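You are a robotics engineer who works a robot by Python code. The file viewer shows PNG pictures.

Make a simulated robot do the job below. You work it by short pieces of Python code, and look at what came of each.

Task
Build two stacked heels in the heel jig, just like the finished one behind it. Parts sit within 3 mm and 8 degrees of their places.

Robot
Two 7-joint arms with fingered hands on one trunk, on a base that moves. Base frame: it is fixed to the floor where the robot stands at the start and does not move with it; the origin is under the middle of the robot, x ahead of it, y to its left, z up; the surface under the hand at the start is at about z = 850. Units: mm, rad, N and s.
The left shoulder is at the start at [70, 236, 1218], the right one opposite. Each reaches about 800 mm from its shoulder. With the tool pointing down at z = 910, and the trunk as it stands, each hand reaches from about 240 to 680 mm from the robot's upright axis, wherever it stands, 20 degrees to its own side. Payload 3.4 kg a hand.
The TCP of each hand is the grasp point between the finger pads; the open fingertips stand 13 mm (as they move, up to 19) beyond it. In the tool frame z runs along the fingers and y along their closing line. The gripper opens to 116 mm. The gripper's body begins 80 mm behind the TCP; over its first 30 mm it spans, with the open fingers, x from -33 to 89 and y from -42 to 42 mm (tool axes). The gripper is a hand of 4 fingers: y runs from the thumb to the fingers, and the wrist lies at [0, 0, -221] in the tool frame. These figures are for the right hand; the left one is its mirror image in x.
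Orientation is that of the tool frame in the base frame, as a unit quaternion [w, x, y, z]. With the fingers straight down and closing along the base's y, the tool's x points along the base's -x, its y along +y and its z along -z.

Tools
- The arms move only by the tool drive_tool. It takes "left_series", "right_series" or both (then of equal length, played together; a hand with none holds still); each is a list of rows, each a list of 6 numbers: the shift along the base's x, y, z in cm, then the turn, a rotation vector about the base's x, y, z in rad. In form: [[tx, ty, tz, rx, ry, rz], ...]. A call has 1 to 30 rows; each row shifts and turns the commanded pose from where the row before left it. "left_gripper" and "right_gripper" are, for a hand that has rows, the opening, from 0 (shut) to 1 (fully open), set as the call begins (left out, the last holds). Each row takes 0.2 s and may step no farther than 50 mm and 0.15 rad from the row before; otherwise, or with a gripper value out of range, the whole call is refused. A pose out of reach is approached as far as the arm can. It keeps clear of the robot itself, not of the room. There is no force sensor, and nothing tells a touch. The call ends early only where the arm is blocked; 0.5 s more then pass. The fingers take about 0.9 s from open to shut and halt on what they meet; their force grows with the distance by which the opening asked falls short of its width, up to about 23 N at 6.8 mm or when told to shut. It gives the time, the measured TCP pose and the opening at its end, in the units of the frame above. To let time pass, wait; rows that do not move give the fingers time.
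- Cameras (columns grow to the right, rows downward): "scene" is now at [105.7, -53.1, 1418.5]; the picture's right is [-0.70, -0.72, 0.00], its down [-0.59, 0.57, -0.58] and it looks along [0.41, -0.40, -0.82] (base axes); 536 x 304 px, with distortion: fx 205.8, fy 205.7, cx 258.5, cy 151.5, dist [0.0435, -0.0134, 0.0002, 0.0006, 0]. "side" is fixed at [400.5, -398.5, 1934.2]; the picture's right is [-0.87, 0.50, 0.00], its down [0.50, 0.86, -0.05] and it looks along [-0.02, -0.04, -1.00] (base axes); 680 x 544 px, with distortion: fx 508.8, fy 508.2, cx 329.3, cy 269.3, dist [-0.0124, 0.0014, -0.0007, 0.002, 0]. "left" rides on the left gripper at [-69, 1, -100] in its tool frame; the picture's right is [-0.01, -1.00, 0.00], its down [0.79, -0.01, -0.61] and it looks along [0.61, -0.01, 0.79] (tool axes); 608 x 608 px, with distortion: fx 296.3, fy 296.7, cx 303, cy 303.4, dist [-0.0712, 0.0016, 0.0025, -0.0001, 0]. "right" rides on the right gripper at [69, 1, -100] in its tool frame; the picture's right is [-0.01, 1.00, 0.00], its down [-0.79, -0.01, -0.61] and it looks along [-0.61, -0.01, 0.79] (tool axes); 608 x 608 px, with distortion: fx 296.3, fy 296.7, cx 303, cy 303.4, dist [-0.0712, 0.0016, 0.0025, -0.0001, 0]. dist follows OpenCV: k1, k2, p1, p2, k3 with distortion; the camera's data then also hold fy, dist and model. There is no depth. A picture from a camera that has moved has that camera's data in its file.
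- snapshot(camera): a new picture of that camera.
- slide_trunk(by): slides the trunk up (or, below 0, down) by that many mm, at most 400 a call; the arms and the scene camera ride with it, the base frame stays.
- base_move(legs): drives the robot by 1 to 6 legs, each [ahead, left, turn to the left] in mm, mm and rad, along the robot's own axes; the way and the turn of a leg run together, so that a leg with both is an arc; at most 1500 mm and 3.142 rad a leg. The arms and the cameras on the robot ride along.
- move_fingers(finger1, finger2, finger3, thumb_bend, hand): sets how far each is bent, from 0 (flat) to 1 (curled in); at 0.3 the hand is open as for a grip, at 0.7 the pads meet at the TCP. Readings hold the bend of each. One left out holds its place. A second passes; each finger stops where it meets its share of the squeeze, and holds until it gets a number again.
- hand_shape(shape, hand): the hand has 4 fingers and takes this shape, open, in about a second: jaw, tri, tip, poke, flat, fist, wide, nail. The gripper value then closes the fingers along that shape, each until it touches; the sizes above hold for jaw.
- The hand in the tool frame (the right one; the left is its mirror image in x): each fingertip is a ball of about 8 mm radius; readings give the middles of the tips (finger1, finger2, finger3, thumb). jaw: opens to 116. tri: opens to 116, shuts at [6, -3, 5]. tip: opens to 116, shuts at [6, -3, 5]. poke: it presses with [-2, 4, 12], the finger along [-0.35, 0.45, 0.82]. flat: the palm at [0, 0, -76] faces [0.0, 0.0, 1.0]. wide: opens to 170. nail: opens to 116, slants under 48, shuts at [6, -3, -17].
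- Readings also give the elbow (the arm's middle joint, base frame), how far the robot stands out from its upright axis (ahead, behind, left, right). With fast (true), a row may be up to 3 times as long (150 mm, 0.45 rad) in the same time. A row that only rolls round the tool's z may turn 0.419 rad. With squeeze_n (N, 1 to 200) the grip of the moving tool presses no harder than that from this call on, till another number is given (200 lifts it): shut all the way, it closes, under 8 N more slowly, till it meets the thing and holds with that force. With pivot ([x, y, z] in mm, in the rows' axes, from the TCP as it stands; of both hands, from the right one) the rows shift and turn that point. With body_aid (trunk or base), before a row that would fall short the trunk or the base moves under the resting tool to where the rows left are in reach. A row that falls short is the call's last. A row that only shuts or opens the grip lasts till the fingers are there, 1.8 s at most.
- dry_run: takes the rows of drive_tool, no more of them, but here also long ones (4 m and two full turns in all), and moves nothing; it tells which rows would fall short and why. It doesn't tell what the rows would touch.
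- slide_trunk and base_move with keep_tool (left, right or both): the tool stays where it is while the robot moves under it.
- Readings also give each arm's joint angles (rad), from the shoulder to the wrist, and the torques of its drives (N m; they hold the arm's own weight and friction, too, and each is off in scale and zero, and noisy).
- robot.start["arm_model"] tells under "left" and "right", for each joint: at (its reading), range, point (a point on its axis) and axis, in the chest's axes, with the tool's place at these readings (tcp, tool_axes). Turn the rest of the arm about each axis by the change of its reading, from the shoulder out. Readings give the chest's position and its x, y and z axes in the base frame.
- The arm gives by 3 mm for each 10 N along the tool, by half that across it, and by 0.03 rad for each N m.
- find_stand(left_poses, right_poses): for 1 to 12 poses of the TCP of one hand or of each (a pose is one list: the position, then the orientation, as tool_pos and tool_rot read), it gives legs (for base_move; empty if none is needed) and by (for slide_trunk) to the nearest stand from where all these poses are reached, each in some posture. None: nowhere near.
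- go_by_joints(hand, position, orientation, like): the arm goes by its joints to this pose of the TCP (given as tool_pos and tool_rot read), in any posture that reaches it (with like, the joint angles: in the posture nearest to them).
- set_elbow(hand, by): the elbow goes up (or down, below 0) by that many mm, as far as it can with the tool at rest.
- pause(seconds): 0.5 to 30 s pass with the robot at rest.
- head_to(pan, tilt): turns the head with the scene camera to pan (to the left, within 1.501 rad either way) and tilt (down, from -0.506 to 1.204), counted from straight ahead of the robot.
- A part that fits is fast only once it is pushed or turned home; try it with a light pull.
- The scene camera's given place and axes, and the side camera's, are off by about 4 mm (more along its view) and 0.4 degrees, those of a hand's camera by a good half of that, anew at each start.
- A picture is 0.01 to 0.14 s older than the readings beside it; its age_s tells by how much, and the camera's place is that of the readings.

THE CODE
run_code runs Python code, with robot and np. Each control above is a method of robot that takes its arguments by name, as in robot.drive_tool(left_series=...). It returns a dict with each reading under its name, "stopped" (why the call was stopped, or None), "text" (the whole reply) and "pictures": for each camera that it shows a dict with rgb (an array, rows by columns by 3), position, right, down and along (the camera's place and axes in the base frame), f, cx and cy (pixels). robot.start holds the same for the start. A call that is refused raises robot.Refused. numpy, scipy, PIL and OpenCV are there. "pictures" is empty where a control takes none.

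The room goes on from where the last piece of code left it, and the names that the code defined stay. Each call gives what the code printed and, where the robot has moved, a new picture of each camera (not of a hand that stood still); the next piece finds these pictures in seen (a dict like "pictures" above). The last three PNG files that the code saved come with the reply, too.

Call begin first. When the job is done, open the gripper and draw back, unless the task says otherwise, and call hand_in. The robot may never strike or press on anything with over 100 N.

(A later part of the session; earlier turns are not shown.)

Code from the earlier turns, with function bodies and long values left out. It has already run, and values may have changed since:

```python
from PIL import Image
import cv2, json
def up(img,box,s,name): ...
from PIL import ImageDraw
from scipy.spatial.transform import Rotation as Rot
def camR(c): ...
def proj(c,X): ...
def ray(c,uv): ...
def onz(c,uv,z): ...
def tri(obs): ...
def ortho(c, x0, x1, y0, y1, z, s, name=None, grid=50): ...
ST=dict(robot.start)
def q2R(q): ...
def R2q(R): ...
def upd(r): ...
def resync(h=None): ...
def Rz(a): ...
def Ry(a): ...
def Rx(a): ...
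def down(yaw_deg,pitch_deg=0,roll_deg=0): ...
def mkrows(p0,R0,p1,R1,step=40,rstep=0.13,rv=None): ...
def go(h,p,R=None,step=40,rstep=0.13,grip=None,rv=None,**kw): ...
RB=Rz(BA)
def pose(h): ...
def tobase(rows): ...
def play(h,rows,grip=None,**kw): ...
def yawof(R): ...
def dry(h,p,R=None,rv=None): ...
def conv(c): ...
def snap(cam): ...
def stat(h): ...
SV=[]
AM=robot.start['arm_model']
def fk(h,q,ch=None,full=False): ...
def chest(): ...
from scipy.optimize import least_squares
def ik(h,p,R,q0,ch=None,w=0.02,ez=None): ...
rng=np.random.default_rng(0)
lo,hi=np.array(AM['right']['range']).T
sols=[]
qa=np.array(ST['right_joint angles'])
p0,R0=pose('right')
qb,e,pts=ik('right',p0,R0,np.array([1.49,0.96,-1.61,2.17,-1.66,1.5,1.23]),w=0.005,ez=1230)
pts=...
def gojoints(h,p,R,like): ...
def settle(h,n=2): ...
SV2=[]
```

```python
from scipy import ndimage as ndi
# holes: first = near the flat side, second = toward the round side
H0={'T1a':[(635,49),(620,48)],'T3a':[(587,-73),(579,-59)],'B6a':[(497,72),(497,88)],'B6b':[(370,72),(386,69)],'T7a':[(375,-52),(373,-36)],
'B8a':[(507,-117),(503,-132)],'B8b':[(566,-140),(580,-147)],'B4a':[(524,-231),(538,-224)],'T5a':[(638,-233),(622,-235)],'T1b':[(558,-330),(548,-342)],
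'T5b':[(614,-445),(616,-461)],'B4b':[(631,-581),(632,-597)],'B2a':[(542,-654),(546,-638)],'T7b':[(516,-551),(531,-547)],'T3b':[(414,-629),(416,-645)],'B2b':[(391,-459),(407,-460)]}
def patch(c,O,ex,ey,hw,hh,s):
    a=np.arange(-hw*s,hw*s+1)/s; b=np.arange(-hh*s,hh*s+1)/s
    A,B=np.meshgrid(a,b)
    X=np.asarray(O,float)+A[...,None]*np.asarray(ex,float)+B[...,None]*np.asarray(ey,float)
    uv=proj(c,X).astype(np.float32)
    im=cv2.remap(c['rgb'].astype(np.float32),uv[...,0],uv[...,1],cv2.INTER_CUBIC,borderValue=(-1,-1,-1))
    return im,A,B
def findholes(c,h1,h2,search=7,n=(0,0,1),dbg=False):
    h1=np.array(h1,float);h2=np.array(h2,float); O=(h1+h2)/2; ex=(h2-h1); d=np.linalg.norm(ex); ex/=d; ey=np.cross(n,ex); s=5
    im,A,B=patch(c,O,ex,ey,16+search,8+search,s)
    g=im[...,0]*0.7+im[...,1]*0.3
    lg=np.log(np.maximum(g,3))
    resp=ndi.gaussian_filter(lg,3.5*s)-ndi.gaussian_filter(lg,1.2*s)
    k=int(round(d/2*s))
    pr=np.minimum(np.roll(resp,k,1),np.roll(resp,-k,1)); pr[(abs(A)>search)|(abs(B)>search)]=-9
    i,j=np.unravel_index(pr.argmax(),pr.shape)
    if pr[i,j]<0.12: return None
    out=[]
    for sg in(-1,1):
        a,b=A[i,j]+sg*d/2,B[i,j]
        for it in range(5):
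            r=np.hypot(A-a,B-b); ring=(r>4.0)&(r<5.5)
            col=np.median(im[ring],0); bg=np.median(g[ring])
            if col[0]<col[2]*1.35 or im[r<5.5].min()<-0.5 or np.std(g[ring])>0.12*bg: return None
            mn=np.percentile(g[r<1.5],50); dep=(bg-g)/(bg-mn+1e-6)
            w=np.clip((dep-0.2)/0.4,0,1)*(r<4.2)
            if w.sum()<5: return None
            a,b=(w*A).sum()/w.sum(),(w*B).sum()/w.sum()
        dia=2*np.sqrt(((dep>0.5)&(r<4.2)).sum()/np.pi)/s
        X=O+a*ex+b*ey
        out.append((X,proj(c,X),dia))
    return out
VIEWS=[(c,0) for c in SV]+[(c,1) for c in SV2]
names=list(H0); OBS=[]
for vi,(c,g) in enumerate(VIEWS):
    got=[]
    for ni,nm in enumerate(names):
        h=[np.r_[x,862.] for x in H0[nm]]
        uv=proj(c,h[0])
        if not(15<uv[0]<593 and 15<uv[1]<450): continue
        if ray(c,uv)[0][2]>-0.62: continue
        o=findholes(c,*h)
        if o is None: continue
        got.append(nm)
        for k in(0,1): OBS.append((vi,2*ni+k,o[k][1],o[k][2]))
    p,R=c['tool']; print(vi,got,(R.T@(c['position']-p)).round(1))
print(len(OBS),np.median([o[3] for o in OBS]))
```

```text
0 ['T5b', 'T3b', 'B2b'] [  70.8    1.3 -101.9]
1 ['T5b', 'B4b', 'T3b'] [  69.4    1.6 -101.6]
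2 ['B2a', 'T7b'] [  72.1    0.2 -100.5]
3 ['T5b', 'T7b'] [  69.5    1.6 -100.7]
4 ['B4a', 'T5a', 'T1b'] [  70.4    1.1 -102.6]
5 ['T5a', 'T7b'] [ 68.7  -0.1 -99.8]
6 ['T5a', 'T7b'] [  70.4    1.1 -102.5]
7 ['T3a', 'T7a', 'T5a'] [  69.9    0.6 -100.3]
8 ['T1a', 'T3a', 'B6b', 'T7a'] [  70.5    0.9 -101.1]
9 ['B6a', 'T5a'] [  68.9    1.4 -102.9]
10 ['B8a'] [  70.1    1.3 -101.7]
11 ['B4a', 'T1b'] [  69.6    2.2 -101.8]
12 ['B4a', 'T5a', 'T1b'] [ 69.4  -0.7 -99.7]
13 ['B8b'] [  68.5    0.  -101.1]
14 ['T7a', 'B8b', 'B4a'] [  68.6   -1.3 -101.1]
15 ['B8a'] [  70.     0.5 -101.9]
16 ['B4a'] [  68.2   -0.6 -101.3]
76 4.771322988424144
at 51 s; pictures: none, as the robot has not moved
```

```python
def findholes(c,h1,h2,search=7,n=(0,0,1),dbg=False):
    h1=np.array(h1,float);h2=np.array(h2,float); O=(h1+h2)/2; ex=(h2-h1); d=np.linalg.norm(ex); ex/=d; ey=np.cross(n,ex); s=5; d=16.
    im,A,B=patch(c,O,ex,ey,16+search,8+search,s)
    g=im[...,0]*0.7+im[...,1]*0.3
    lg=ndi.gaussian_filter(np.log(np.maximum(g,3)),0.8*s)
    ringmin=np.min([np.roll(lg,(int(round(4.3*s*np.sin(t))),int(round(4.3*s*np.cos(t)))),(0,1)) for t in np.arange(12)*np.pi/6],0)
    resp=ringmin-lg
    k=int(round(d/2*s)); rm=ndi.maximum_filter(resp,size=9)
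    pr=np.minimum(np.roll(rm,k,1),np.roll(rm,-k,1))+0.2*(np.roll(resp,k,1)+np.roll(resp,-k,1)); pr[(abs(A)>search)|(abs(B)>search)]=-9
    i,j=np.unravel_index(pr.argmax(),pr.shape)
    if pr[i,j]<0.15:
        if dbg: print('weak',pr[i,j])
        return None
    out=[]
    for sg in(-1,1):
        a,b=A[i,j]+sg*d/2,B[i,j]
        for it in range(6):
            r=np.hypot(A-a,B-b); ring=(r>4.0)&(r<5.2)
            col=np.median(im[ring],0)
            Mx=np.c_[np.ones(ring.sum()),A[ring]-a,B[ring]-b]; co=np.linalg.lstsq(Mx,g[ring],rcond=None)[0]
            bg=co[0]+co[1]*(A-a)+co[2]*(B-b)
            if it==5 and (col[0]<col[2]*1.3 or im[r<5.2].min()<-0.5 or np.std(g[ring]-bg[ring])>0.08*co[0]):
                if dbg: print('ring',col,np.std(g[ring]-bg[ring])/co[0])
                return None
            mn=np.percentile(g[r<1.5],60); dep=(bg-g)/(co[0]-mn+1e-6)
            w=np.clip((dep-0.2)/0.4,0,1)*(r<4.0)
            if w.sum()<5: return None
            a,b=(w*A).sum()/w.sum(),(w*B).sum()/w.sum()
        dia=2*np.sqrt(((dep>0.5)&(r<4.0)).sum()/np.pi)/s
        X=O+a*ex+b*ey
        out.append((X,proj(c,X),dia))
    return out
def collect(VIEWS,HH):
    OBS=[]
    for vi,(c,g) in enumerate(VIEWS):
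        got=[]
        for ni,nm in enumerate(names):
            if nm not in HH: continue
            h=HH[nm]; uv=proj(c,h[0])
            if not(10<uv[0]<598 and 10<uv[1]<450): continue
            if ray(c,uv)[0][2]>-0.6: continue
            o=findholes(c,*h)
            if o is None: continue
            got.append(nm)
            for k in(0,1): OBS.append((vi,2*ni+k,o[k][1],o[k][2]))
        print(vi,got)
    return OBS
HH={nm:[np.r_[x,862.] for x in H0[nm]] for nm in names}
OBS=collect(VIEWS,HH); print(len(OBS))
def corr(c,he,dp=np.zeros(6)):
    d=dict(c); Rc=camR(c).T
    pos=c['position']+Rc@he[:3]+dp[:3]; Rn=Rot.from_rotvec(dp[3:]).as_matrix()@Rc@Rot.from_rotvec(he[3:6]).as_matrix()
    d['position']=pos; d['right'],d['down'],d['along']=Rn.T
    return d
def BAfit(VIEWS,OBS,sp=0.3,sr=0.001,usetool=False,verbose=True):
    nv=len(VIEWS); npt=2*len(names); ng=max(g for c,g in VIEWS)+1
    X0=np.array([HH[nm][k] for nm in names for k in(0,1)])
    ob=[[o for o in OBS if o[0]==v] for v in range(nv)]
    def unpack(x): return x[:6],x[6:6+3*npt].reshape(-1,3)+X0,x[6+3*npt:6+3*npt+6*nv].reshape(-1,6),x[6+3*npt+6*nv:].reshape(-1,3)
    def f(x):
        he,X,dp,gg=unpack(x); r=[]
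        for v,(c,g) in enumerate(VIEWS):
            if not ob[v]: continue
            cc=corr(c,he,dp[v]+np.r_[gg[g][0],gg[g][1],0,0,0,0])
            r.append((proj(cc,X[[o[1] for o in ob[v]]])-np.array([o[2] for o in ob[v]])).ravel()/0.25)
        r=np.concatenate(r)
        return np.r_[r,(dp[:,:3]/sp).ravel(),(dp[:,3:]/sr).ravel(),he[:3]/3,he[3:]/0.006,(X-X0).ravel()/30,(X[:,2]-X[:,2].mean())/0.2,gg[:-1].ravel()/3,gg[-1]/0.01]
    s=least_squares(f,np.zeros(6+3*npt+6*nv+3*ng),loss='soft_l1',f_scale=2,x_scale='jac',max_nfev=30)
    he,X,dp,gg=unpack(s.x); r=s.fun[:2*len(OBS)]*0.25
    if verbose: print('he',he[:3],np.degrees(he[3:]),'px rms',r.std(),'max',abs(r).max(),'dp rms',dp[:,:3].std(0),np.degrees(dp[:,3:].std(0)),'g',gg,'z',X[:,2].mean(),'cost',s.cost)
    return he,X,dp,gg,s
he,X,dp,gg,s=BAfit(VIEWS,OBS)
print(np.linalg.norm(X[0::2]-X[1::2],axis=1))
print(np.c_[dp[:,:3],np.degrees(dp[:,3:])])
```

```text
0 ['T5b', 'T3b', 'B2b']
1 ['T5b', 'B4b', 'T3b']
2 ['B2a', 'T7b']
3 ['T5b', 'T7b']
4 ['B4a', 'T5a', 'T1b']
5 ['T5a', 'T7b']
6 ['T5a', 'T7b']
7 ['T3a', 'T7a', 'T5a']
8 ['T1a', 'T3a', 'B6b', 'T7a']
9 ['B6a', 'T5a']
10 ['B8a']
11 ['B4a', 'T1b']
12 ['B4a', 'T5a', 'T1b']
13 ['B8b']
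14 ['B6b', 'T7a', 'B8b', 'B4a']
15 ['B8a']
16 ['B4a', 'T1b']
80
he [-2.14  1.36  0.32] [0.08 0.28 0.11] px rms 0.07850890220405501 max 0.2832229959508936 dp rms [0.33 0.35 0.22] [0.06 0.05 0.02] g [[ 0.2   0.54  0.  ]
 [-0.   -0.    0.  ]] z 861.4806013034893 cost 44.78736037099057
[15.8  16.   15.99 15.92 15.95 16.01 15.95 16.03 15.92 15.91 16.04 16.06 16.11 15.94 16.05 16.07]
[[-0.07  0.21 -0.36  0.08  0.03 -0.  ]
 [-0.24 -0.08 -0.03 -0.02  0.05  0.03]
 [ 0.45  0.    0.04  0.   -0.06 -0.  ]
 [-0.16 -0.4   0.25 -0.07  0.01 -0.05]
 [ 0.2  -0.1  -0.13 -0.02 -0.03  0.  ]
 [-0.11  0.37  0.53  0.02 -0.03  0.04]
 [ 0.5   0.05 -0.42  0.09 -0.03  0.02]
 [-0.   -0.1  -0.16 -0.03  0.02 -0.01]
 [ 0.25  0.26  0.27  0.03 -0.08 -0.01]
 [-0.16 -0.11  0.02 -0.02  0.03 -0.03]
 [ 0.05 -0.75 -0.03 -0.1  -0.01 -0.01]
 [-0.27 -0.11 -0.04 -0.02  0.04  0.  ]
 [-0.05  0.25  0.22  0.03  0.    0.01]
 [-0.53  0.09 -0.08  0.01  0.08  0.01]
 [-0.29 -0.61 -0.03 -0.11  0.03  0.03]
 [-0.05  0.75  0.04  0.09  0.01 -0.  ]
 [ 0.88  0.13 -0.03  0.02 -0.1  -0.03]]
at 51 s; pictures: none, as the robot has not moved
```

```python
c=VIEWS[10][0]
ims=[]
for nm in ['T3a','B8a','B8b','B4a','T5a']:
    print(nm,findholes(c,*HH[nm],dbg=True))
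    h1,h2=HH[nm]; ex=(h2-h1)/np.linalg.norm(h2-h1)
    ims.append(patch(c,(h1+h2)/2,ex,np.cross([0,0,1],ex),23,15,5)[0])
Image.fromarray(np.hstack(ims).clip(0,255).astype(np.uint8)).save('a.png')
```

```text
ring [134.99 100.62  60.52] 0.013147188938796642
T3a None
B8a [(array([ 507.52, -117.03,  862.  ]), array([332.26, 116.85]), np.float64(5.210131197364772)), (array([ 502.91, -132.29,  862.  ]), array([311.6 , 109.96]), np.float64(5.292567428401227))]
ring [69.47 42.42 27.68] 0.017795062663627022
B8b None
ring [88.39 57.46 41.21] 0.013401848413740232
B4a None
ring [176.5  134.88  83.2 ] 0.009304402679943263
T5a None
at 51 s; pictures: a.png
```

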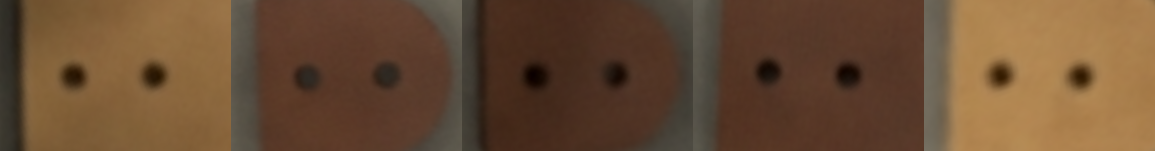

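```python
def patch(c,O,ex,ey,hw,hh,s):
    a=np.arange(-hw*s,hw*s+1)/s; b=np.arange(-hh*s,hh*s+1)/s
    A,B=np.meshgrid(a,b)
    X=np.asarray(O,float)+A[...,None]*np.asarray(ex,float)+B[...,None]*np.asarray(ey,float)
    uv=proj(c,X).astype(np.float32)
    im=np.maximum(cv2.remap(c['rgb'].astype(np.float32),uv[...,0],uv[...,1],cv2.INTER_CUBIC,borderMode=cv2.BORDER_REPLICATE),0)
    H,W=c['rgb'].shape[:2]
    im[(uv[...,0]<0)|(uv[...,1]<0)|(uv[...,0]>W-1)|(uv[...,1]>H-1)]=-1
    return im,A,B
_fh=findholes
def findholes2(c,h1,h2,search=7,n=(0,0,1),dbg=False):
    o=_fh(c,h1,h2,search,n,dbg)
    if o is None: return None
    ex=o[1][0]-o[0][0]; ex/=np.linalg.norm(ex); ey=np.cross(n,ex)
    g=c['rgb'].astype(np.float32); g=g[...,0]
    th=np.arange(24)*np.pi/12; rr=np.arange(1.0,4.61,0.1); D=np.cos(th)[:,None]*ex+np.sin(th)[:,None]*ey
    out=[]
    for X,_,dia in o:
        for it in range(3):
            uv=proj(c,X+D[:,None,:]*rr[None,:,None])
            v=ndi.map_coordinates(g,[uv[...,1],uv[...,0]],order=3,mode='nearest')
            dv=np.maximum(np.gradient(v,axis=1),0); dv=np.maximum(dv-0.4*dv.max(1,keepdims=True),0)+1e-9
            re=(dv*rr).sum(1)/dv.sum(1)
            co=np.linalg.lstsq(np.c_[np.ones(24),np.cos(th),np.sin(th)],re,rcond=None)[0]
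            X=X+co[1]*ex+co[2]*ey
        out.append((X,proj(c,X),2*co[0]))
    return out
def collect(VIEWS,HH,fn):
    OBS=[]
    for vi,(c,g) in enumerate(VIEWS):
        got=[]
        for ni,nm in enumerate(names):
            if nm not in HH: continue
            h=HH[nm]; uv=proj(c,h[0])
            if not(10<uv[0]<598 and 10<uv[1]<450): continue
            if ray(c,uv)[0][2]>-0.6: continue
            o=fn(c,*h)
            if o is None: continue
            got.append(nm)
            for k in(0,1): OBS.append((vi,2*ni+k,o[k][1],o[k][2]))
    return OBS
for fn in(_fh,findholes2):
    OBS=collect(VIEWS,HH,fn); print(len(OBS),np.median([o[3] for o in OBS]))
    he,X,dp,gg,s=BAfit(VIEWS,OBS,sp=0.5,sr=0.0015)
    print(np.linalg.norm(X[0::2]-X[1::2],axis=1))
print(np.c_[dp[:,:3],np.degrees(dp[:,3:])])
for v,(c,g) in enumerate(VIEWS):
    p,R=c['tool']; print(v,(c['position']-p-R@np.array([69.7,0.6,-101.3])).round(1), np.degrees(Rot.from_matrix(R.T@camR(c).T).as_rotvec()))
```

```text
196 4.706842686811599
he [-1.81  0.88  0.3 ] [-0.02  0.21  0.09] px rms 0.06227370791010448 max 0.3712036556184444 dp rms [0.41 0.45 0.56] [0.07 0.04 0.05] g [[ 0.2   0.65 -0.  ]
 [-0.   -0.    0.  ]] z 861.7558399982863 cost 42.13651181303428
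[15.92 16.   15.97 15.92 15.94 15.94 15.95 15.98 15.91 15.91 16.   16.05 16.02 15.93 16.03 15.98]
196 4.419601538250568
he [-1.78  1.02  0.32] [0.01 0.2  0.1 ] px rms 0.05467783761954646 max 0.31905522959803534 dp rms [0.41 0.42 0.56] [0.07 0.04 0.04] g [[ 0.18  0.61  0.  ]
 [-0.   -0.    0.  ]] z 861.6875468506552 cost 38.851664670189166
[15.94 15.99 15.98 15.87 15.95 15.96 15.94 15.95 15.93 15.92 16.   16.08 16.02 15.94 16.03 15.97]
[[ 0.16  0.3  -0.7   0.04  0.03 -0.03]
 [-0.33 -0.13 -0.2  -0.04  0.02  0.07]
 [ 0.61 -0.16 -0.4  -0.02 -0.04 -0.05]
 [-0.23 -0.49  0.56 -0.1   0.01 -0.03]
 [ 0.21 -0.11 -0.11  0.03 -0.03 -0.04]
 [-0.36  0.67  1.08  0.02 -0.01  0.05]
 [ 0.6   0.2  -0.6   0.09 -0.05 -0.  ]
 [-0.32 -0.05  0.09 -0.    0.   -0.02]
 [ 0.08  0.43  0.99  0.03 -0.07  0.03]
 [ 0.03 -0.56 -0.44 -0.03  0.03 -0.02]
 [ 0.28 -0.86 -1.1  -0.17 -0.03  0.09]
 [-0.34 -0.11  0.26  0.05  0.04 -0.05]
 [ 0.01  0.45  0.32  0.02  0.01 -0.02]
 [-0.63  0.06 -0.05  0.01  0.09  0.03]
 [-0.47 -0.6   0.24 -0.12  0.01  0.06]
 [-0.    0.51 -0.16  0.07 -0.01  0.02]
 [ 0.9   0.3   0.31  0.05 -0.08 -0.05]]
0 [-1.1  0.7  0.6] [-29.09 -29.4   86.99]
1 [0.3 1.  0.3] [-29.02 -29.37  87.16]
2 [-2.4 -0.4 -0.8] [-28.98 -29.38  86.99]
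3 [ 0.2  1.  -0.6] [-29.21 -29.36  86.99]
4 [-0.7  0.5  1.3] [-29.11 -29.39  86.94]
5 [ 1.  -0.7 -1.5] [-29.09 -29.49  86.99]
6 [-0.7  0.5  1.2] [-29.13 -29.46  86.86]
7 [-0.2  0.  -1. ] [-29.13 -29.44  86.98]
8 [-0.8  0.3 -0.2] [-29.1  -29.3   86.93]
9 [0.8 0.8 1.6] [-29.26 -29.3   86.9 ]
10 [-0.4  0.7  0.4] [-29.09 -29.18  87.18]
11 [0.1 1.6 0.5] [-29.07 -29.39  86.95]
12 [ 1.2 -0.4 -1.6] [-29.19 -29.25  86.95]
13 [ 0.6  1.2 -0.2] [-29.1  -29.31  87.04]
14 [ 0.4  2.2 -0.2] [-29.1  -29.48  87.05]
15 [0.3 0.1 0.6] [-29.27 -29.45  87.02]
16 [-1.5  1.2  0. ] [-29.15 -29.23  86.92]
at 51 s; pictures: none, as the robot has not moved
```

```python
SV3=[]
for p,R in [((470,-200,990),down(90,25)),((470,-130,975),down(90,-25)),((500,-130,965),down(70,-30)),((500,-200,990),down(90,0,20)),((520,-200,990),down(90,0,-20)),((470,-200,990),down(20,25)),((500,-200,990),down(20,-20))]:
    t=dry('right',p,R)
    if not t.startswith('every'): print(p,t); continue
    go('right',p,R); settle('right')
    stat('right'); SV3.append(snap('right'))
up(SV3[1]['rgb'],(200,100,420,380),4,'a.png')
up(SV3[2]['rgb'],(260,100,480,380),4,'b.png')
VIEWS+= [(c,1) for c in SV3]
HH={nm:[X[2*i],X[2*i+1]] for i,nm in enumerate(names)}
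OBS=collect(VIEWS,HH,findholes2); print(len(OBS))
he,X,dp,gg,s=BAfit(VIEWS,OBS,sp=0.55,sr=0.0012)
```

```text
right pos [ 468.4 -199.4  990.3] yaw 90.3 err [-1.6  0.6  0.3] roterr [-0.16  0.1   0.27] w 115.9 elbow [ 369. -390. 1241.] q [ 1.68  0.57 -1.78  1.92 -1.64  1.83  1.33]
right pos [ 468.  -129.4  975.7] yaw 90.0 err [-2.   0.6  0.7] roterr [-0.17  0.3   0.12] w 115.9 elbow [ 301. -479. 1192.] q [ 1.41  0.98 -1.53  2.05 -1.47  1.15  1.03]
right pos [ 498.7 -130.2  967.5] yaw 70.0 err [-1.3 -0.2  2.5] roterr [-0.04 -0.04 -0.04] w 115.9 elbow [ 290. -485. 1191.] q [ 1.37  1.02 -1.56  2.08 -1.66  0.96  1.39]
right pos [ 498.9 -200.7  991. ] yaw 89.9 err [-1.1 -0.7  1. ] roterr [-0.08 -0.13 -0.14] w 115.9 elbow [ 299. -482. 1218.] q [ 1.56  0.99 -1.64  2.23 -1.97  1.41  1.3 ]
right pos [ 517.7 -200.6  991.3] yaw 89.9 err [-2.3 -0.6  1.3] roterr [-0.17  0.17 -0.09] w 115.9 elbow [ 362. -403. 1217.] q [ 1.54  0.62 -1.6   1.43 -1.33  1.76  0.84]
right pos [ 468.4 -199.8  991.8] yaw 20.0 err [-1.6  0.2  1.8] roterr [ 0.23  0.4  -0.15] w 115.9 elbow [ 362. -405. 1229.] q [ 1.63  0.62 -1.73  1.6  -1.26  1.79  2.22]
right pos [ 498.8 -199.1  990.8] yaw 19.9 err [-1.2  0.9  0.8] roterr [ 0.26  0.18 -0.01] w 115.9 elbow [ 280. -492. 1232.] q [ 1.64  1.07 -1.72  2.23 -1.87  1.24  2.45]
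268
he [-2.03  0.12  1.4 ] [0.01 0.24 0.06] px rms 0.06011195895722376 max 0.32740544647685965 dp rms [0.51 0.51 0.59] [0.05 0.03 0.04] g [[ 0.4   0.74 -0.  ]
 [-0.   -0.    0.  ]] z 860.2443912888698 cost 58.81010409517947
at 69 s; pictures: scene, right, side, a.png, b.png
```

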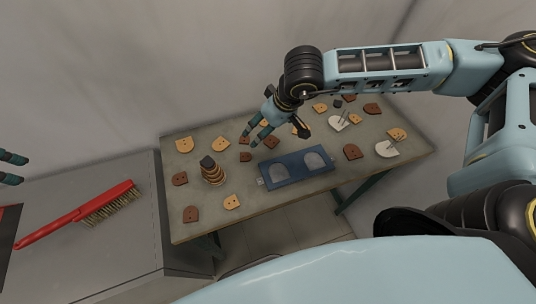

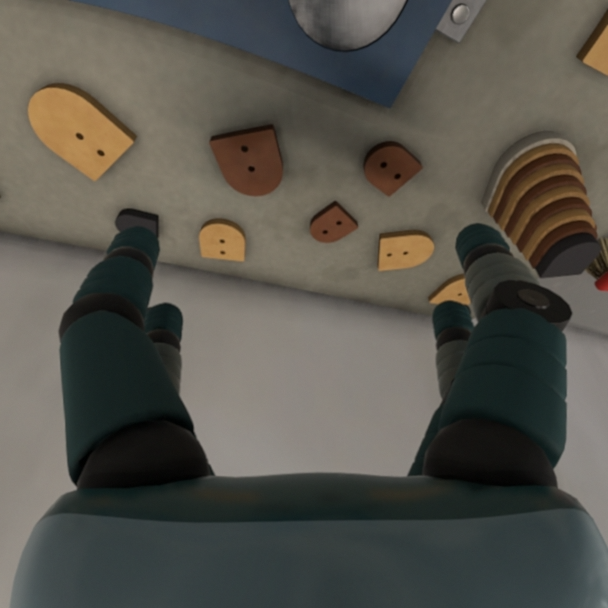

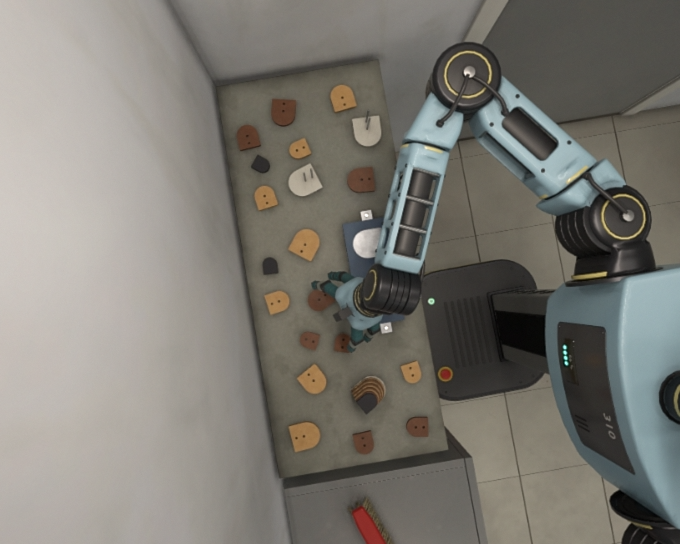

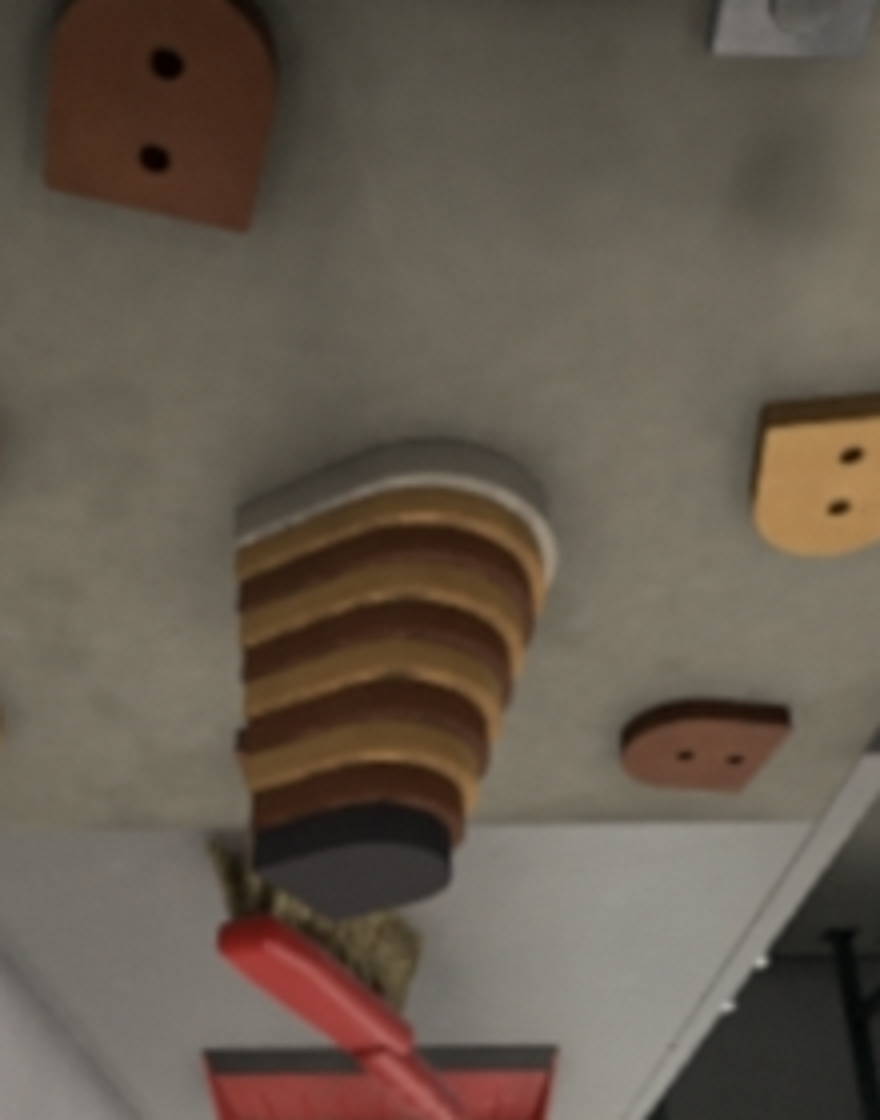

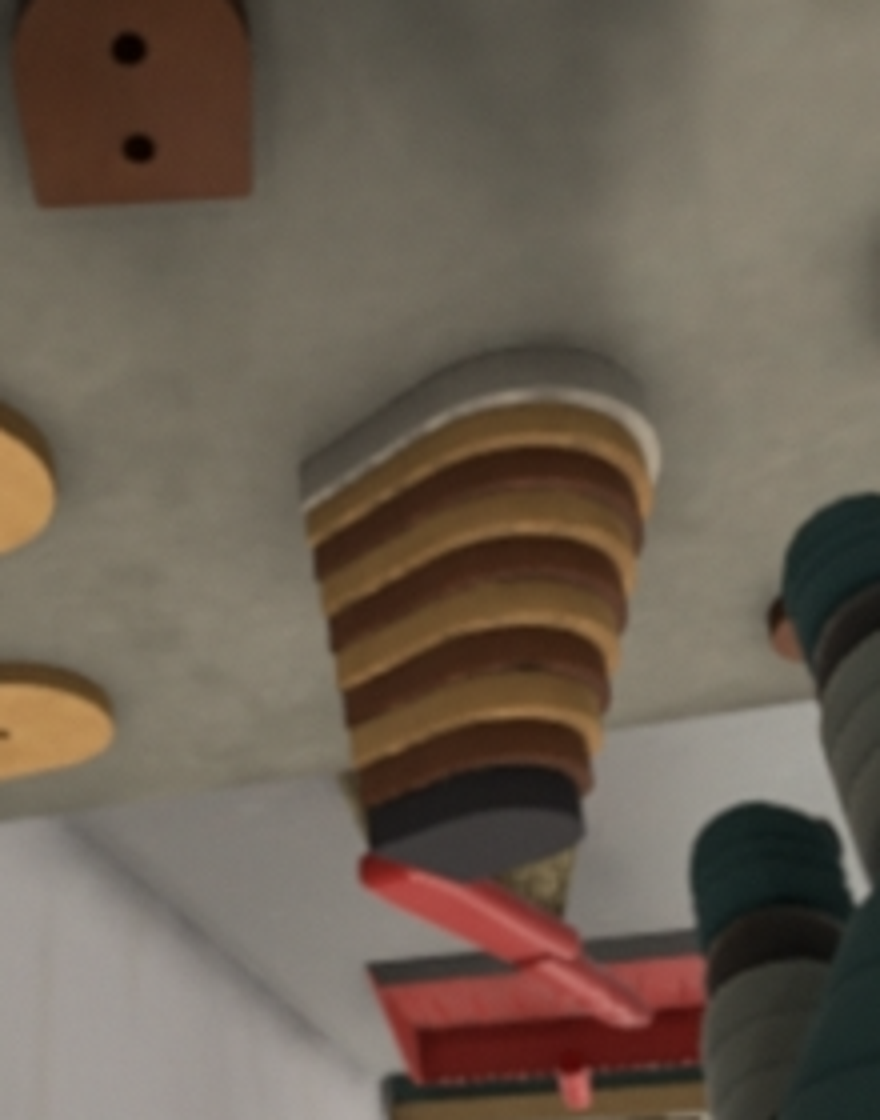

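```python
HE={'right':he.copy()}
HH={nm:[X[2*i],X[2*i+1]] for i,nm in enumerate(names)}
CV=[corr(c,he,dp[v]+np.r_[gg[g][0],gg[g][1],0,0,0,0]) for v,(c,g) in enumerate(VIEWS)]
ZT=X[:,2].mean()
def frame(nm):
    h1,h2=HH[nm]; ex=h2-h1; ex[2]=0; ex/=np.linalg.norm(ex); O=(h1+h2)/2; O[2]=ZT
    return O,ex,np.cross([0,0,1],ex)
def edge1(c,Xp,N,rng_=2.5,ch=None):
    # strongest colour edge along N (3D) around Xp ; returns offsets, strengths
    t=np.arange(-rng_,rng_+.01,0.1)
    uv=proj(c,Xp[:,None,:]+N[:,None,:]*t[None,:,None])
    if 'f32' not in c: c['f32']=[ndi.spline_filter(c['rgb'][...,k].astype(np.float32),3,output=np.float32) for k in range(3)]
    v=np.stack([ndi.map_coordinates(c['f32'][k],[uv[...,1],uv[...,0]],order=3,mode='nearest',prefilter=False) for k in range(3)],-1)
    g=np.linalg.norm(np.gradient(ndi.gaussian_filter1d(v,2,axis=1,mode='nearest'),axis=1),axis=2)*10
    m=g.max(1,keepdims=True); w=np.maximum(g-0.6*m,0)+1e-9
    pk=t[g.argmax(1)]; w=w*(abs(t[None]-pk[:,None])<1.2)
    return (w*t).sum(1)/w.sum(1),m[:,0]
tiles=[]
for ni,nm in enumerate(names):
    O,ex,ey=frame(nm)
    vs=sorted({o[0] for o in OBS if o[1]==2*ni},key=lambda v:np.linalg.norm(CV[v]['position']-O)/(-ray(CV[v],proj(CV[v],O))[0][2])**3)
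    c=CV[vs[0]]
    tiles.append(patch(c,O+8*ex,ex,ey,36,34,4)[0])
    k=int(nm[1]); W0=58.5-2.8*k
    res={'L':[],'R':[],'F':[],'B':[]}
    for v in vs:
        c=CV[v]; toc=c['position']-O
        xs=np.linspace(-14,0,8)
        for key,Xp,N,base in [('L',O+xs[:,None]*ex+W0/2*ey,ey,W0/2),('R',O+xs[:,None]*ex-W0/2*ey,-ey,W0/2),('F',O-19*ex+np.linspace(-10,10,8)[:,None]*ey,-ex,19),('B',O+(W0*1.09-19)*ex+np.linspace(-1,1,3)[:,None]*ey,ex,W0*1.09-19)]:
            if (c['position']-Xp.mean(0))@N<5:
                o,m=edge1(c,Xp,np.tile(N,(len(Xp),1)),3.5); res[key].append(base+np.median(o))
    print(nm,O.round(1),'dir %.1f'%np.degrees(np.arctan2(ex[1],ex[0])),{k:round(float(np.median(v)),1) if v else None for k,v in res.items()})
Image.fromarray(np.vstack([np.hstack(tiles[i:i+4]) for i in range(0,16,4)]).clip(0,255).astype(np.uint8)).save('a.png')
```

```text
T1a [627.4  48.6 860.2] dir -175.6 {'L': 27.6, 'R': 27.4, 'F': 18.0, 'B': None}
T3a [584.1 -68.8 860.2] dir 119.1 {'L': None, 'R': 24.4, 'F': 18.0, 'B': 35.8}
B6a [498.9  80.  860.2] dir 92.9 {'L': 20.2, 'R': 20.0, 'F': None, 'B': 26.6}
B6b [379.2  70.4 860.2] dir -9.7 {'L': 19.9, 'R': None, 'F': 18.0, 'B': 26.9}
T7a [375.4 -45.1 860.2] dir 98.1 {'L': 18.4, 'R': 18.5, 'F': 17.9, 'B': 23.8}
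B8a [ 506.4 -127.3  860.2] dir -106.8 {'L': 17.0, 'R': 16.9, 'F': 17.8, 'B': 20.8}
B8b [ 573.9 -145.6  860.2] dir -27.5 {'L': 16.8, 'R': 16.9, 'F': 18.1, 'B': 20.8}
B4a [ 532.7 -230.   860.2] dir 29.2 {'L': 23.0, 'R': 23.0, 'F': 18.1, 'B': 32.8}
T5a [ 631.2 -236.1  860.2] dir -171.6 {'L': 21.5, 'R': 21.5, 'F': 18.0, 'B': None}
T1b [ 554.3 -339.3  860.2] dir -127.6 {'L': 27.4, 'R': 27.4, 'F': 18.0, 'B': 41.7}
T5b [ 615.5 -455.1  860.2] dir -81.6 {'L': 21.4, 'R': None, 'F': 17.9, 'B': 29.9}
B4b [ 631.7 -589.1  860.2] dir -85.3 {'L': 22.7, 'R': None, 'F': None, 'B': 33.0}
B2a [ 545.5 -645.   860.2] dir 76.6 {'L': None, 'R': 25.8, 'F': 17.9, 'B': None}
T7b [ 525.2 -550.   860.2] dir 13.7 {'L': 18.5, 'R': 18.6, 'F': 17.9, 'B': 23.8}
T3b [ 416.7 -636.9  860.2] dir -83.5 {'L': 24.5, 'R': 24.5, 'F': None, 'B': 36.7}
B2b [ 399.7 -461.3  860.2] dir -3.5 {'L': 26.0, 'R': 25.8, 'F': 18.0, 'B': 38.9}
at 69 s; pictures: a.png
```

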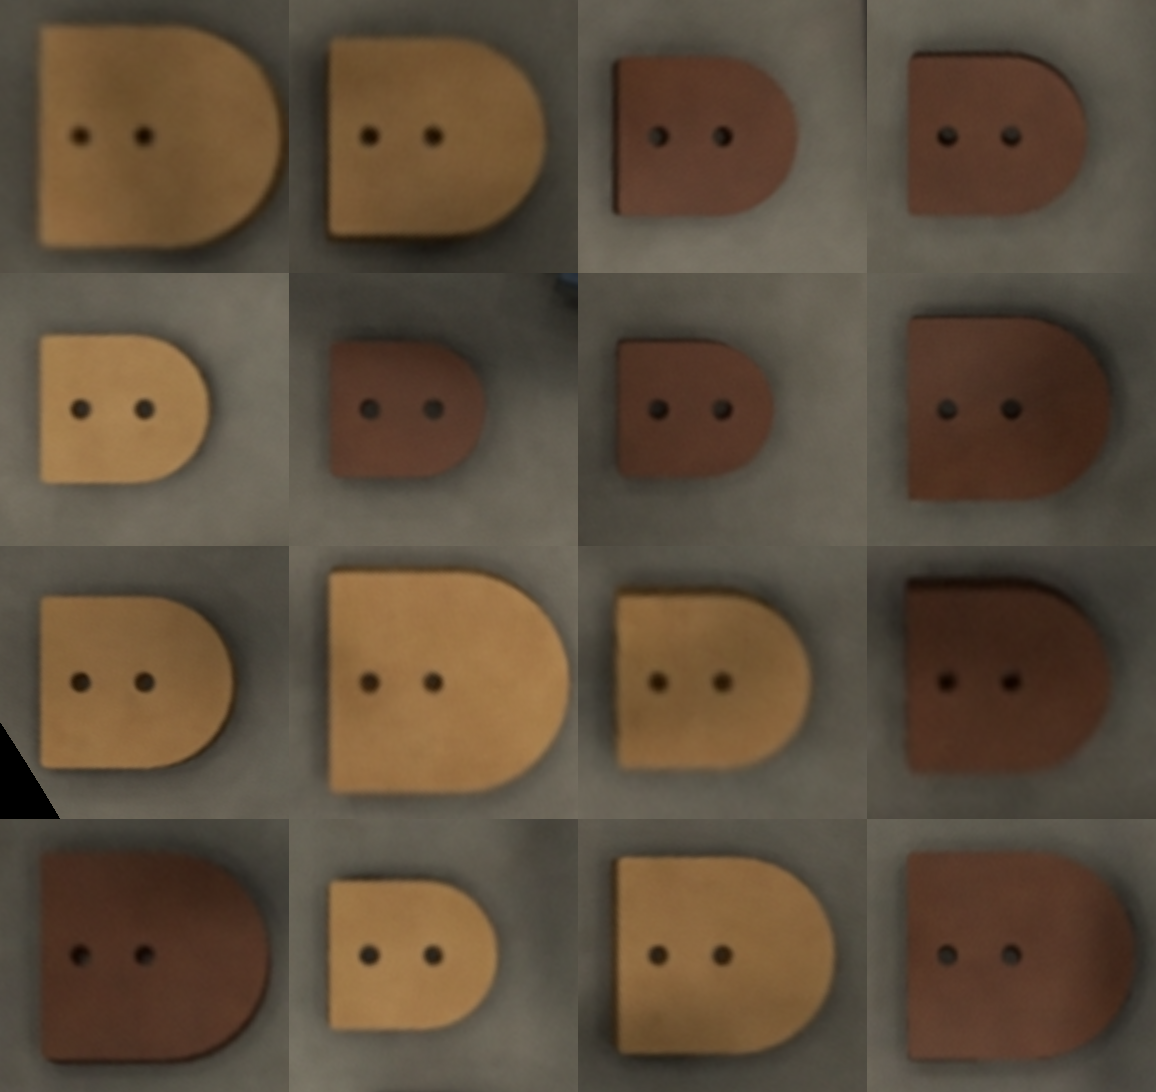

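```python
SV4=[]
for p,R in [((430,-400,985),down(20,0)),((460,-470,975),down(-10,-20)),((400,-470,975),down(-30,0)),((440,-320,940),down(0,0)),((450,-205,940),down(0,0)),((410,-230,950),down(90,0))]:
    t=dry('right',p,R)
    if not t.startswith('every'): print(p,t); continue
    go('right',p,R); settle('right')
    stat('right'); SV4.append(snap('right'))
up(SV4[1]['rgb'],(180,150,420,400),4,'a.png')
ortho(corr(SV4[3],he),350,480,-400,-240,868,6,'b.png',10);
Image.fromarray(SV4[2]['rgb']).save('c.png')
```

```text
right pos [ 428.8 -401.2  987. ] yaw 19.9 err [-1.2 -1.2  2. ] roterr [ 0.15 -0.07 -0.06] w 115.9 elbow [ 159. -545. 1220.] q [ 1.62  1.57 -1.66  2.13 -1.6   1.52  1.8 ]
right pos [ 457.8 -469.8  976.8] yaw -10.0 err [-2.2  0.2  1.8] roterr [-0.06  0.05 -0.  ] w 115.9 elbow [  92. -543. 1208.] q [ 1.61  1.8  -1.71  2.17 -1.83  1.2   2.17]
right pos [ 399.  -470.   977.2] yaw -30.0 err [-1.  -0.   2.2] roterr [ 0.    0.   -0.01] w 115.9 elbow [  98. -543. 1212.] q [ 1.6   1.77 -1.65  2.1  -1.6   1.52  2.43]
right pos [ 437.4 -318.7  941.8] yaw -0.2 err [-2.6  1.3  1.8] roterr [ 0.34  0.06 -0.22] w 115.9 elbow [ 216. -530. 1210.] q [ 1.51  1.34 -1.69  2.17 -1.68  1.43  2.43]
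right pos [ 448.4 -205.4  938.5] yaw -0.3 err [-1.6 -0.4 -1.5] roterr [ 0.34  0.06 -0.33] w 115.9 elbow [ 305. -473. 1203.] q [ 1.52  0.95 -1.7   2.12 -1.68  1.44  2.76]
right pos [ 407.9 -230.1  951.9] yaw 89.7 err [-2.1 -0.1  1.9] roterr [-0.12  0.22 -0.28] w 115.9 elbow [ 270. -499. 1212.] q [ 1.53  1.11 -1.71  2.3  -1.7   1.46  1.21]
at 85 s; pictures: scene, right, side, a.png, b.png, c.png
```

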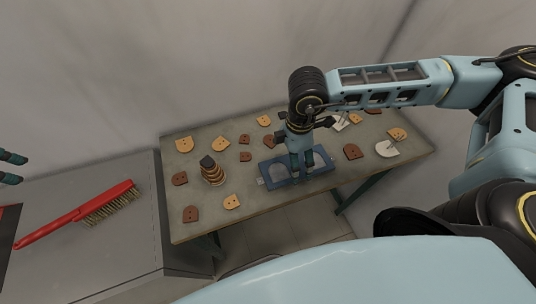

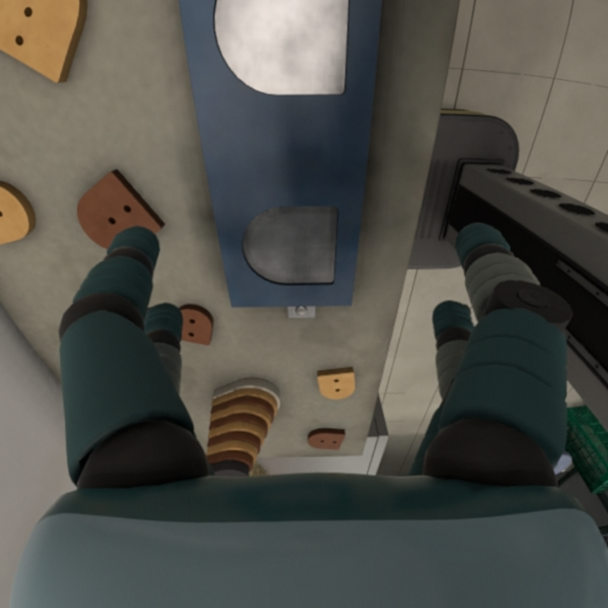

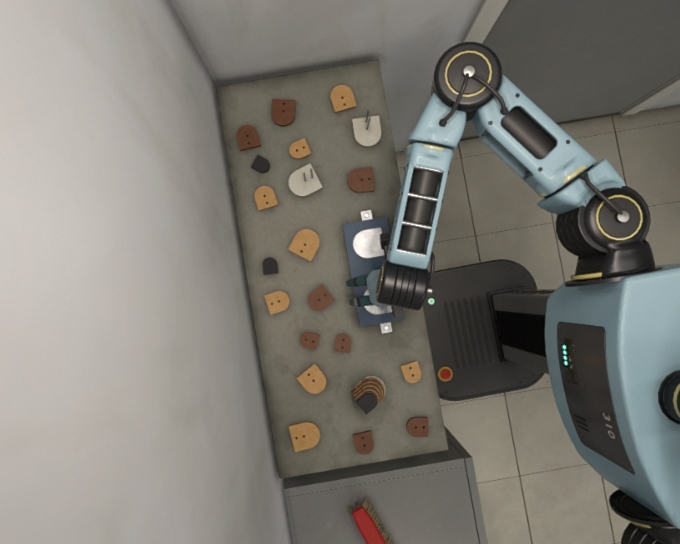

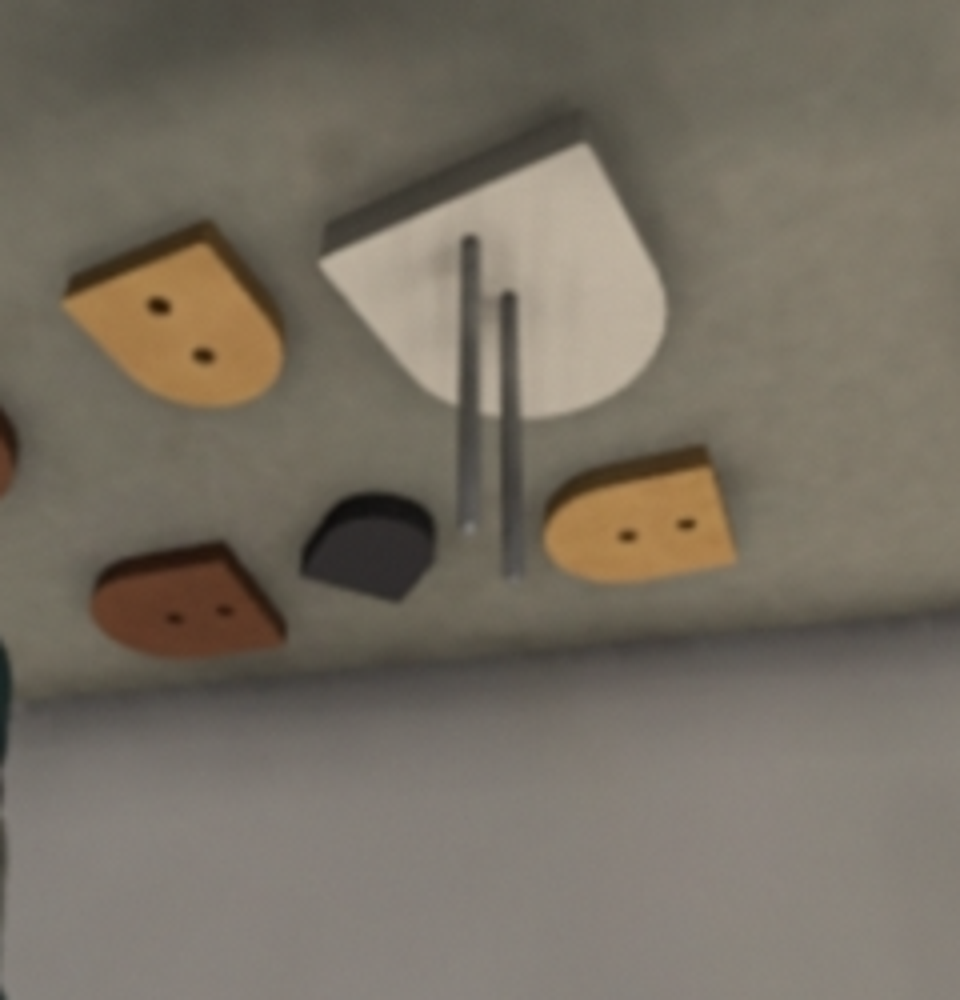

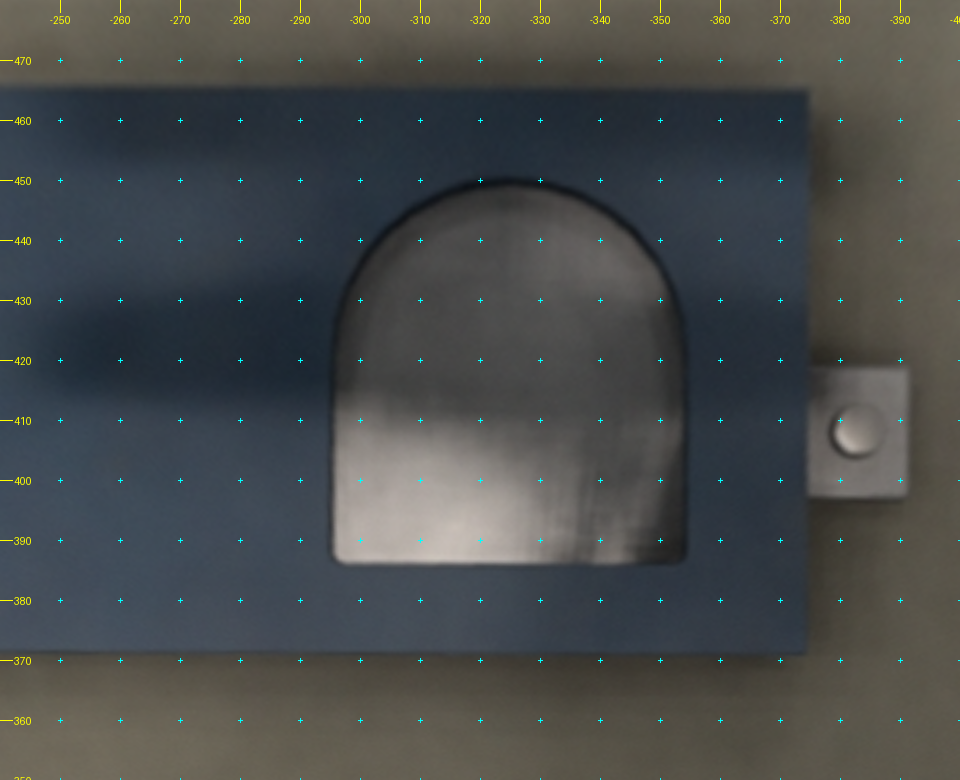

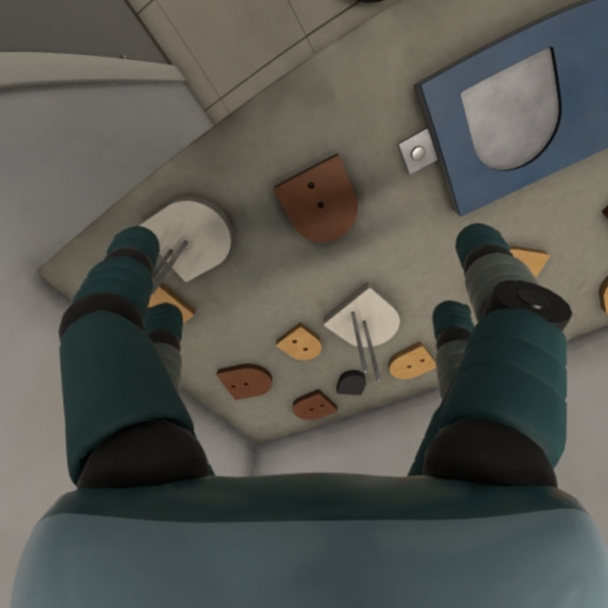

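```python
def prep(c):
    if 'f32' not in c: c['f32']=[ndi.spline_filter(c['rgb'][...,k].astype(np.float32),3,output=np.float32) for k in range(3)]
def samp(c,uv):
    prep(c); return np.stack([ndi.map_coordinates(c['f32'][k],[uv[...,1],uv[...,0]],order=3,mode='nearest',prefilter=False) for k in range(3)],-1)
def Dshape(W,L,F=18.,ds=2.5,margin=2.0):
    r=W/2; xc=-F+L-r; P_=[];N_=[]
    for y in np.linspace(-r+margin,r-margin,max(3,int(W/ds))): P_.append((-F,y)); N_.append((-1,0))
    for x in np.linspace(-F+margin,xc,max(3,int((xc+F)/ds)),endpoint=False):
        for sg in(1,-1): P_.append((x,sg*r)); N_.append((0,sg))
    for a in np.linspace(-np.pi/2,np.pi/2,max(5,int(np.pi*r/ds))): P_.append((xc+r*np.cos(a),r*np.sin(a))); N_.append((np.cos(a),np.sin(a)))
    P_=np.array(P_);N_=np.array(N_,float)
    return np.c_[P_,np.zeros(len(P_))],np.c_[N_,np.zeros(len(N_))]
def Dfix(W,L,F=18.,n=(14,8,24),margin=2.0):
    r=W/2; xc=-F+L-r
    y=np.linspace(-r+margin,r-margin,n[0]); x=np.linspace(-F+margin,xc,n[1],endpoint=False); a=np.linspace(-np.pi/2,np.pi/2,n[2])
    P_=np.r_[np.c_[-F+0*y,y],np.c_[x,r+0*x],np.c_[x,-r+0*x],np.c_[xc+r*np.cos(a),r*np.sin(a)]]
    N_=np.r_[np.c_[-1+0*y,0*y],np.c_[0*x,1+0*x],np.c_[0*x,-1+0*x],np.c_[np.cos(a),np.sin(a)]]
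    return np.c_[P_,np.zeros(len(P_))],np.c_[N_,np.zeros(len(N_))]
def imedge(c,Xp,T,rg=4.,sig=None):
    # Xp points, T tangents. returns found pixel, image normal, strength
    uv=proj(c,Xp); t=proj(c,Xp+0.5*T)-uv; t/=np.linalg.norm(t,axis=1,keepdims=True)+1e-9; n=np.c_[-t[:,1],t[:,0]]
    s=np.arange(-rg-2,rg+2.01,0.25)
    v=sum(samp(c,uv[:,None]+n[:,None]*s[None,:,None]+k*t[:,None]) for k in(-1,0,1))/3
    g=np.linalg.norm(np.gradient(ndi.gaussian_filter1d(v,1.5,axis=1,mode='nearest'),axis=1),axis=2)*4
    gs=g*(abs(s)<=rg)*np.exp(-0.5*(s/(sig or rg))**2)
    pk=gs.argmax(1); m=g[np.arange(len(g)),pk]
    w=np.maximum(g-0.6*m[:,None],0)*(abs(s[None]-s[pk][:,None])<=2)+1e-9
    o=(w*s).sum(1)/w.sum(1)
    H,W=c['rgb'].shape[:2]
    ok=(uv[:,0]>4)&(uv[:,0]<W-5)&(uv[:,1]>4)&(uv[:,1]<H-5)
    if 'mask' in c:
        ui=np.clip(uv.round().astype(int),0,[W-1,H-1]); ok&=~c['mask'][ui[:,1],ui[:,0]]
    return uv+n*o[:,None],n,m*ok
def handmask(c,dil=5):
    a=c['rgb'].astype(np.float32); a=cv2.GaussianBlur(a,(0,0),1.2)
    m=(a[...,1]>a[...,0]*1.25+2)&(a[...,1]>a[...,2]*0.9)
    m=ndi.binary_opening(m,iterations=2); m=ndi.binary_closing(np.pad(m,25,mode='edge'),iterations=22)[25:-25,25:-25]
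    c['mask']=ndi.binary_dilation(m,iterations=dil); return c
def efit(model,x0,views,prior=None,rgs=(6,4,2.5,2),minstr=3,verbose=False,fs=0.3):
    # model(x,c)-> cam, pts, tangents, valid
    x=np.array(x0,float)
    for rg in rgs:
        M=[]
        for vi,c in enumerate(views):
            cc,Xp,T,ok=model(x,c,vi); p,n,m=imedge(cc,Xp,T,rg); ok=ok&(m>minstr); M.append((p,n,ok,np.minimum(1,m/10)))
        def f(x):
            r=[]
            for vi,(c,(p,n,ok,w)) in enumerate(zip(views,M)):
                cc,Xp,_,_=model(x,c,vi); r.append((((proj(cc,Xp)-p)*n).sum(1)*w)[ok])
            r=np.concatenate(r)
            return np.r_[r,prior(x)] if prior else r
        s=least_squares(f,x,loss='soft_l1' if rg>3 else 'cauchy',f_scale=fs if rg<=3 else 0.7,x_scale='jac',max_nfev=25); x=s.x
    nr=sum(m[2].sum() for m in M); r=s.fun[:nr]
    info=dict(n=int(nr),med=float(np.median(abs(r))),inl=float((abs(r)<0.6).mean()),M=M,J=s.jac)
    if verbose: print(x.round(2),'n',nr,'med %.2f inl %.2f'%(info['med'],info['inl']))
    return x,info
def plate_edges(c,O,R,W,L,th,F=18.,bottom=True,crease=True):
    P_,N_=Dfix(W,L,F); Xp=O+P_@R.T; N=N_@R.T; T=np.cross(R[:,2],N)
    d=c['position']-Xp; d/=np.linalg.norm(d,axis=1,keepdims=True); fac=(d*N).sum(1)
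    okt=(fac<0.02)|((fac>0.25)&crease)
    if not bottom: return Xp,T,okt
    return np.r_[Xp,Xp-th*R[:,2]],np.r_[T,T],np.r_[okt,fac>0.3]
def show(c,Xs,name=None,s=4,box=None,pad=20,col=(0,255,0)):
    uv=proj(c,Xs)
    if box is None:
        box=[int(uv[:,0].min()-pad),int(uv[:,1].min()-pad),int(uv[:,0].max()+pad),int(uv[:,1].max()+pad)]
    H,W=c['rgb'].shape[:2]; x0,y0,x1,y1=max(0,box[0]),max(0,box[1]),min(W,box[2]),min(H,box[3])
    I=Image.fromarray(c['rgb'][y0:y1,x0:x1]).resize(((x1-x0)*s,(y1-y0)*s),Image.BICUBIC); d=ImageDraw.Draw(I)
    for u,v in uv:
        a,b=(u-x0+.5)*s-.5,(v-y0+.5)*s-.5; d.ellipse([a-1,b-1,a+1,b+1],fill=col)
    if name: I.save(name)
    return I
def hcat(ims,name):
    W=sum(i.width for i in ims); H=max(i.height for i in ims); O=Image.new('RGB',(W,H)); x=0
    for i in ims: O.paste(i,(x,0)); x+=i.width
    O.save(name)
# refine view poses with the holes, SV4 included
VIEWS+=[(c,1) for c in SV4]
OBS=collect(VIEWS,HH,findholes2); print(len(OBS))
he,X,dp,gg,s=BAfit(VIEWS,OBS,sp=0.55,sr=0.0012)
HE['right']=he.copy(); HH={nm:[X[2*i],X[2*i+1]] for i,nm in enumerate(names)}; ZT=X[:,2].mean()
CV=[handmask(corr(c,he,dp[v]+np.r_[gg[g][0],gg[g][1],0,0,0,0])) for v,(c,g) in enumerate(VIEWS)]
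for nm in['T7a','T1b','T7b','B4a','T3a']:
    O,ex,ey=frame(nm); k=int(nm[1]); ni=names.index(nm); vs=[CV[v] for v in sorted({o[0] for o in OBS if o[1]==2*ni})]
    def model(x,c,vi): return (c,)+plate_edges(c,x[:3],Rz(x[3]),x[4],x[5],x[6])
    efit(model,np.r_[O,np.arctan2(ex[1],ex[0]),58-3*k,63-3*k,8],vs,rgs=(3,2,2),verbose=True); print('   holes',O)
```

```text
308
he [-1.96  0.02  1.37] [0.02 0.22 0.08] px rms 0.06065659158258765 max 0.32685108449032896 dp rms [0.48 0.51 0.54] [0.05 0.03 0.04] g [[ 0.24  0.34  0.  ]
 [-0.   -0.    0.  ]] z 859.8642935352348 cost 68.31921124784505
[375.15 -45.02 859.64   1.71  36.92  42.02   7.27] n 665 med 0.09 inl 0.97
   holes [375.15 -44.97 859.86]
[ 554.14 -339.65  859.72   -2.23   55.02   59.8     7.36] n 816 med 0.06 inl 0.99
   holes [ 554.14 -339.63  859.86]
[ 525.   -550.57  859.68    0.24   37.21   41.87    7.36] n 472 med 0.08 inl 0.96
   holes [ 524.95 -550.53  859.86]
[ 532.57 -230.19  859.6     0.51   46.08   50.9     6.86] n 1021 med 0.10 inl 0.98
   holes [ 532.56 -230.17  859.86]
[584.16 -68.79 859.65   2.08  49.11  53.96   7.23] n 898 med 0.08 inl 0.93
   holes [584.09 -68.72 859.86]
at 85 s; pictures: none, as the robot has not moved
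```

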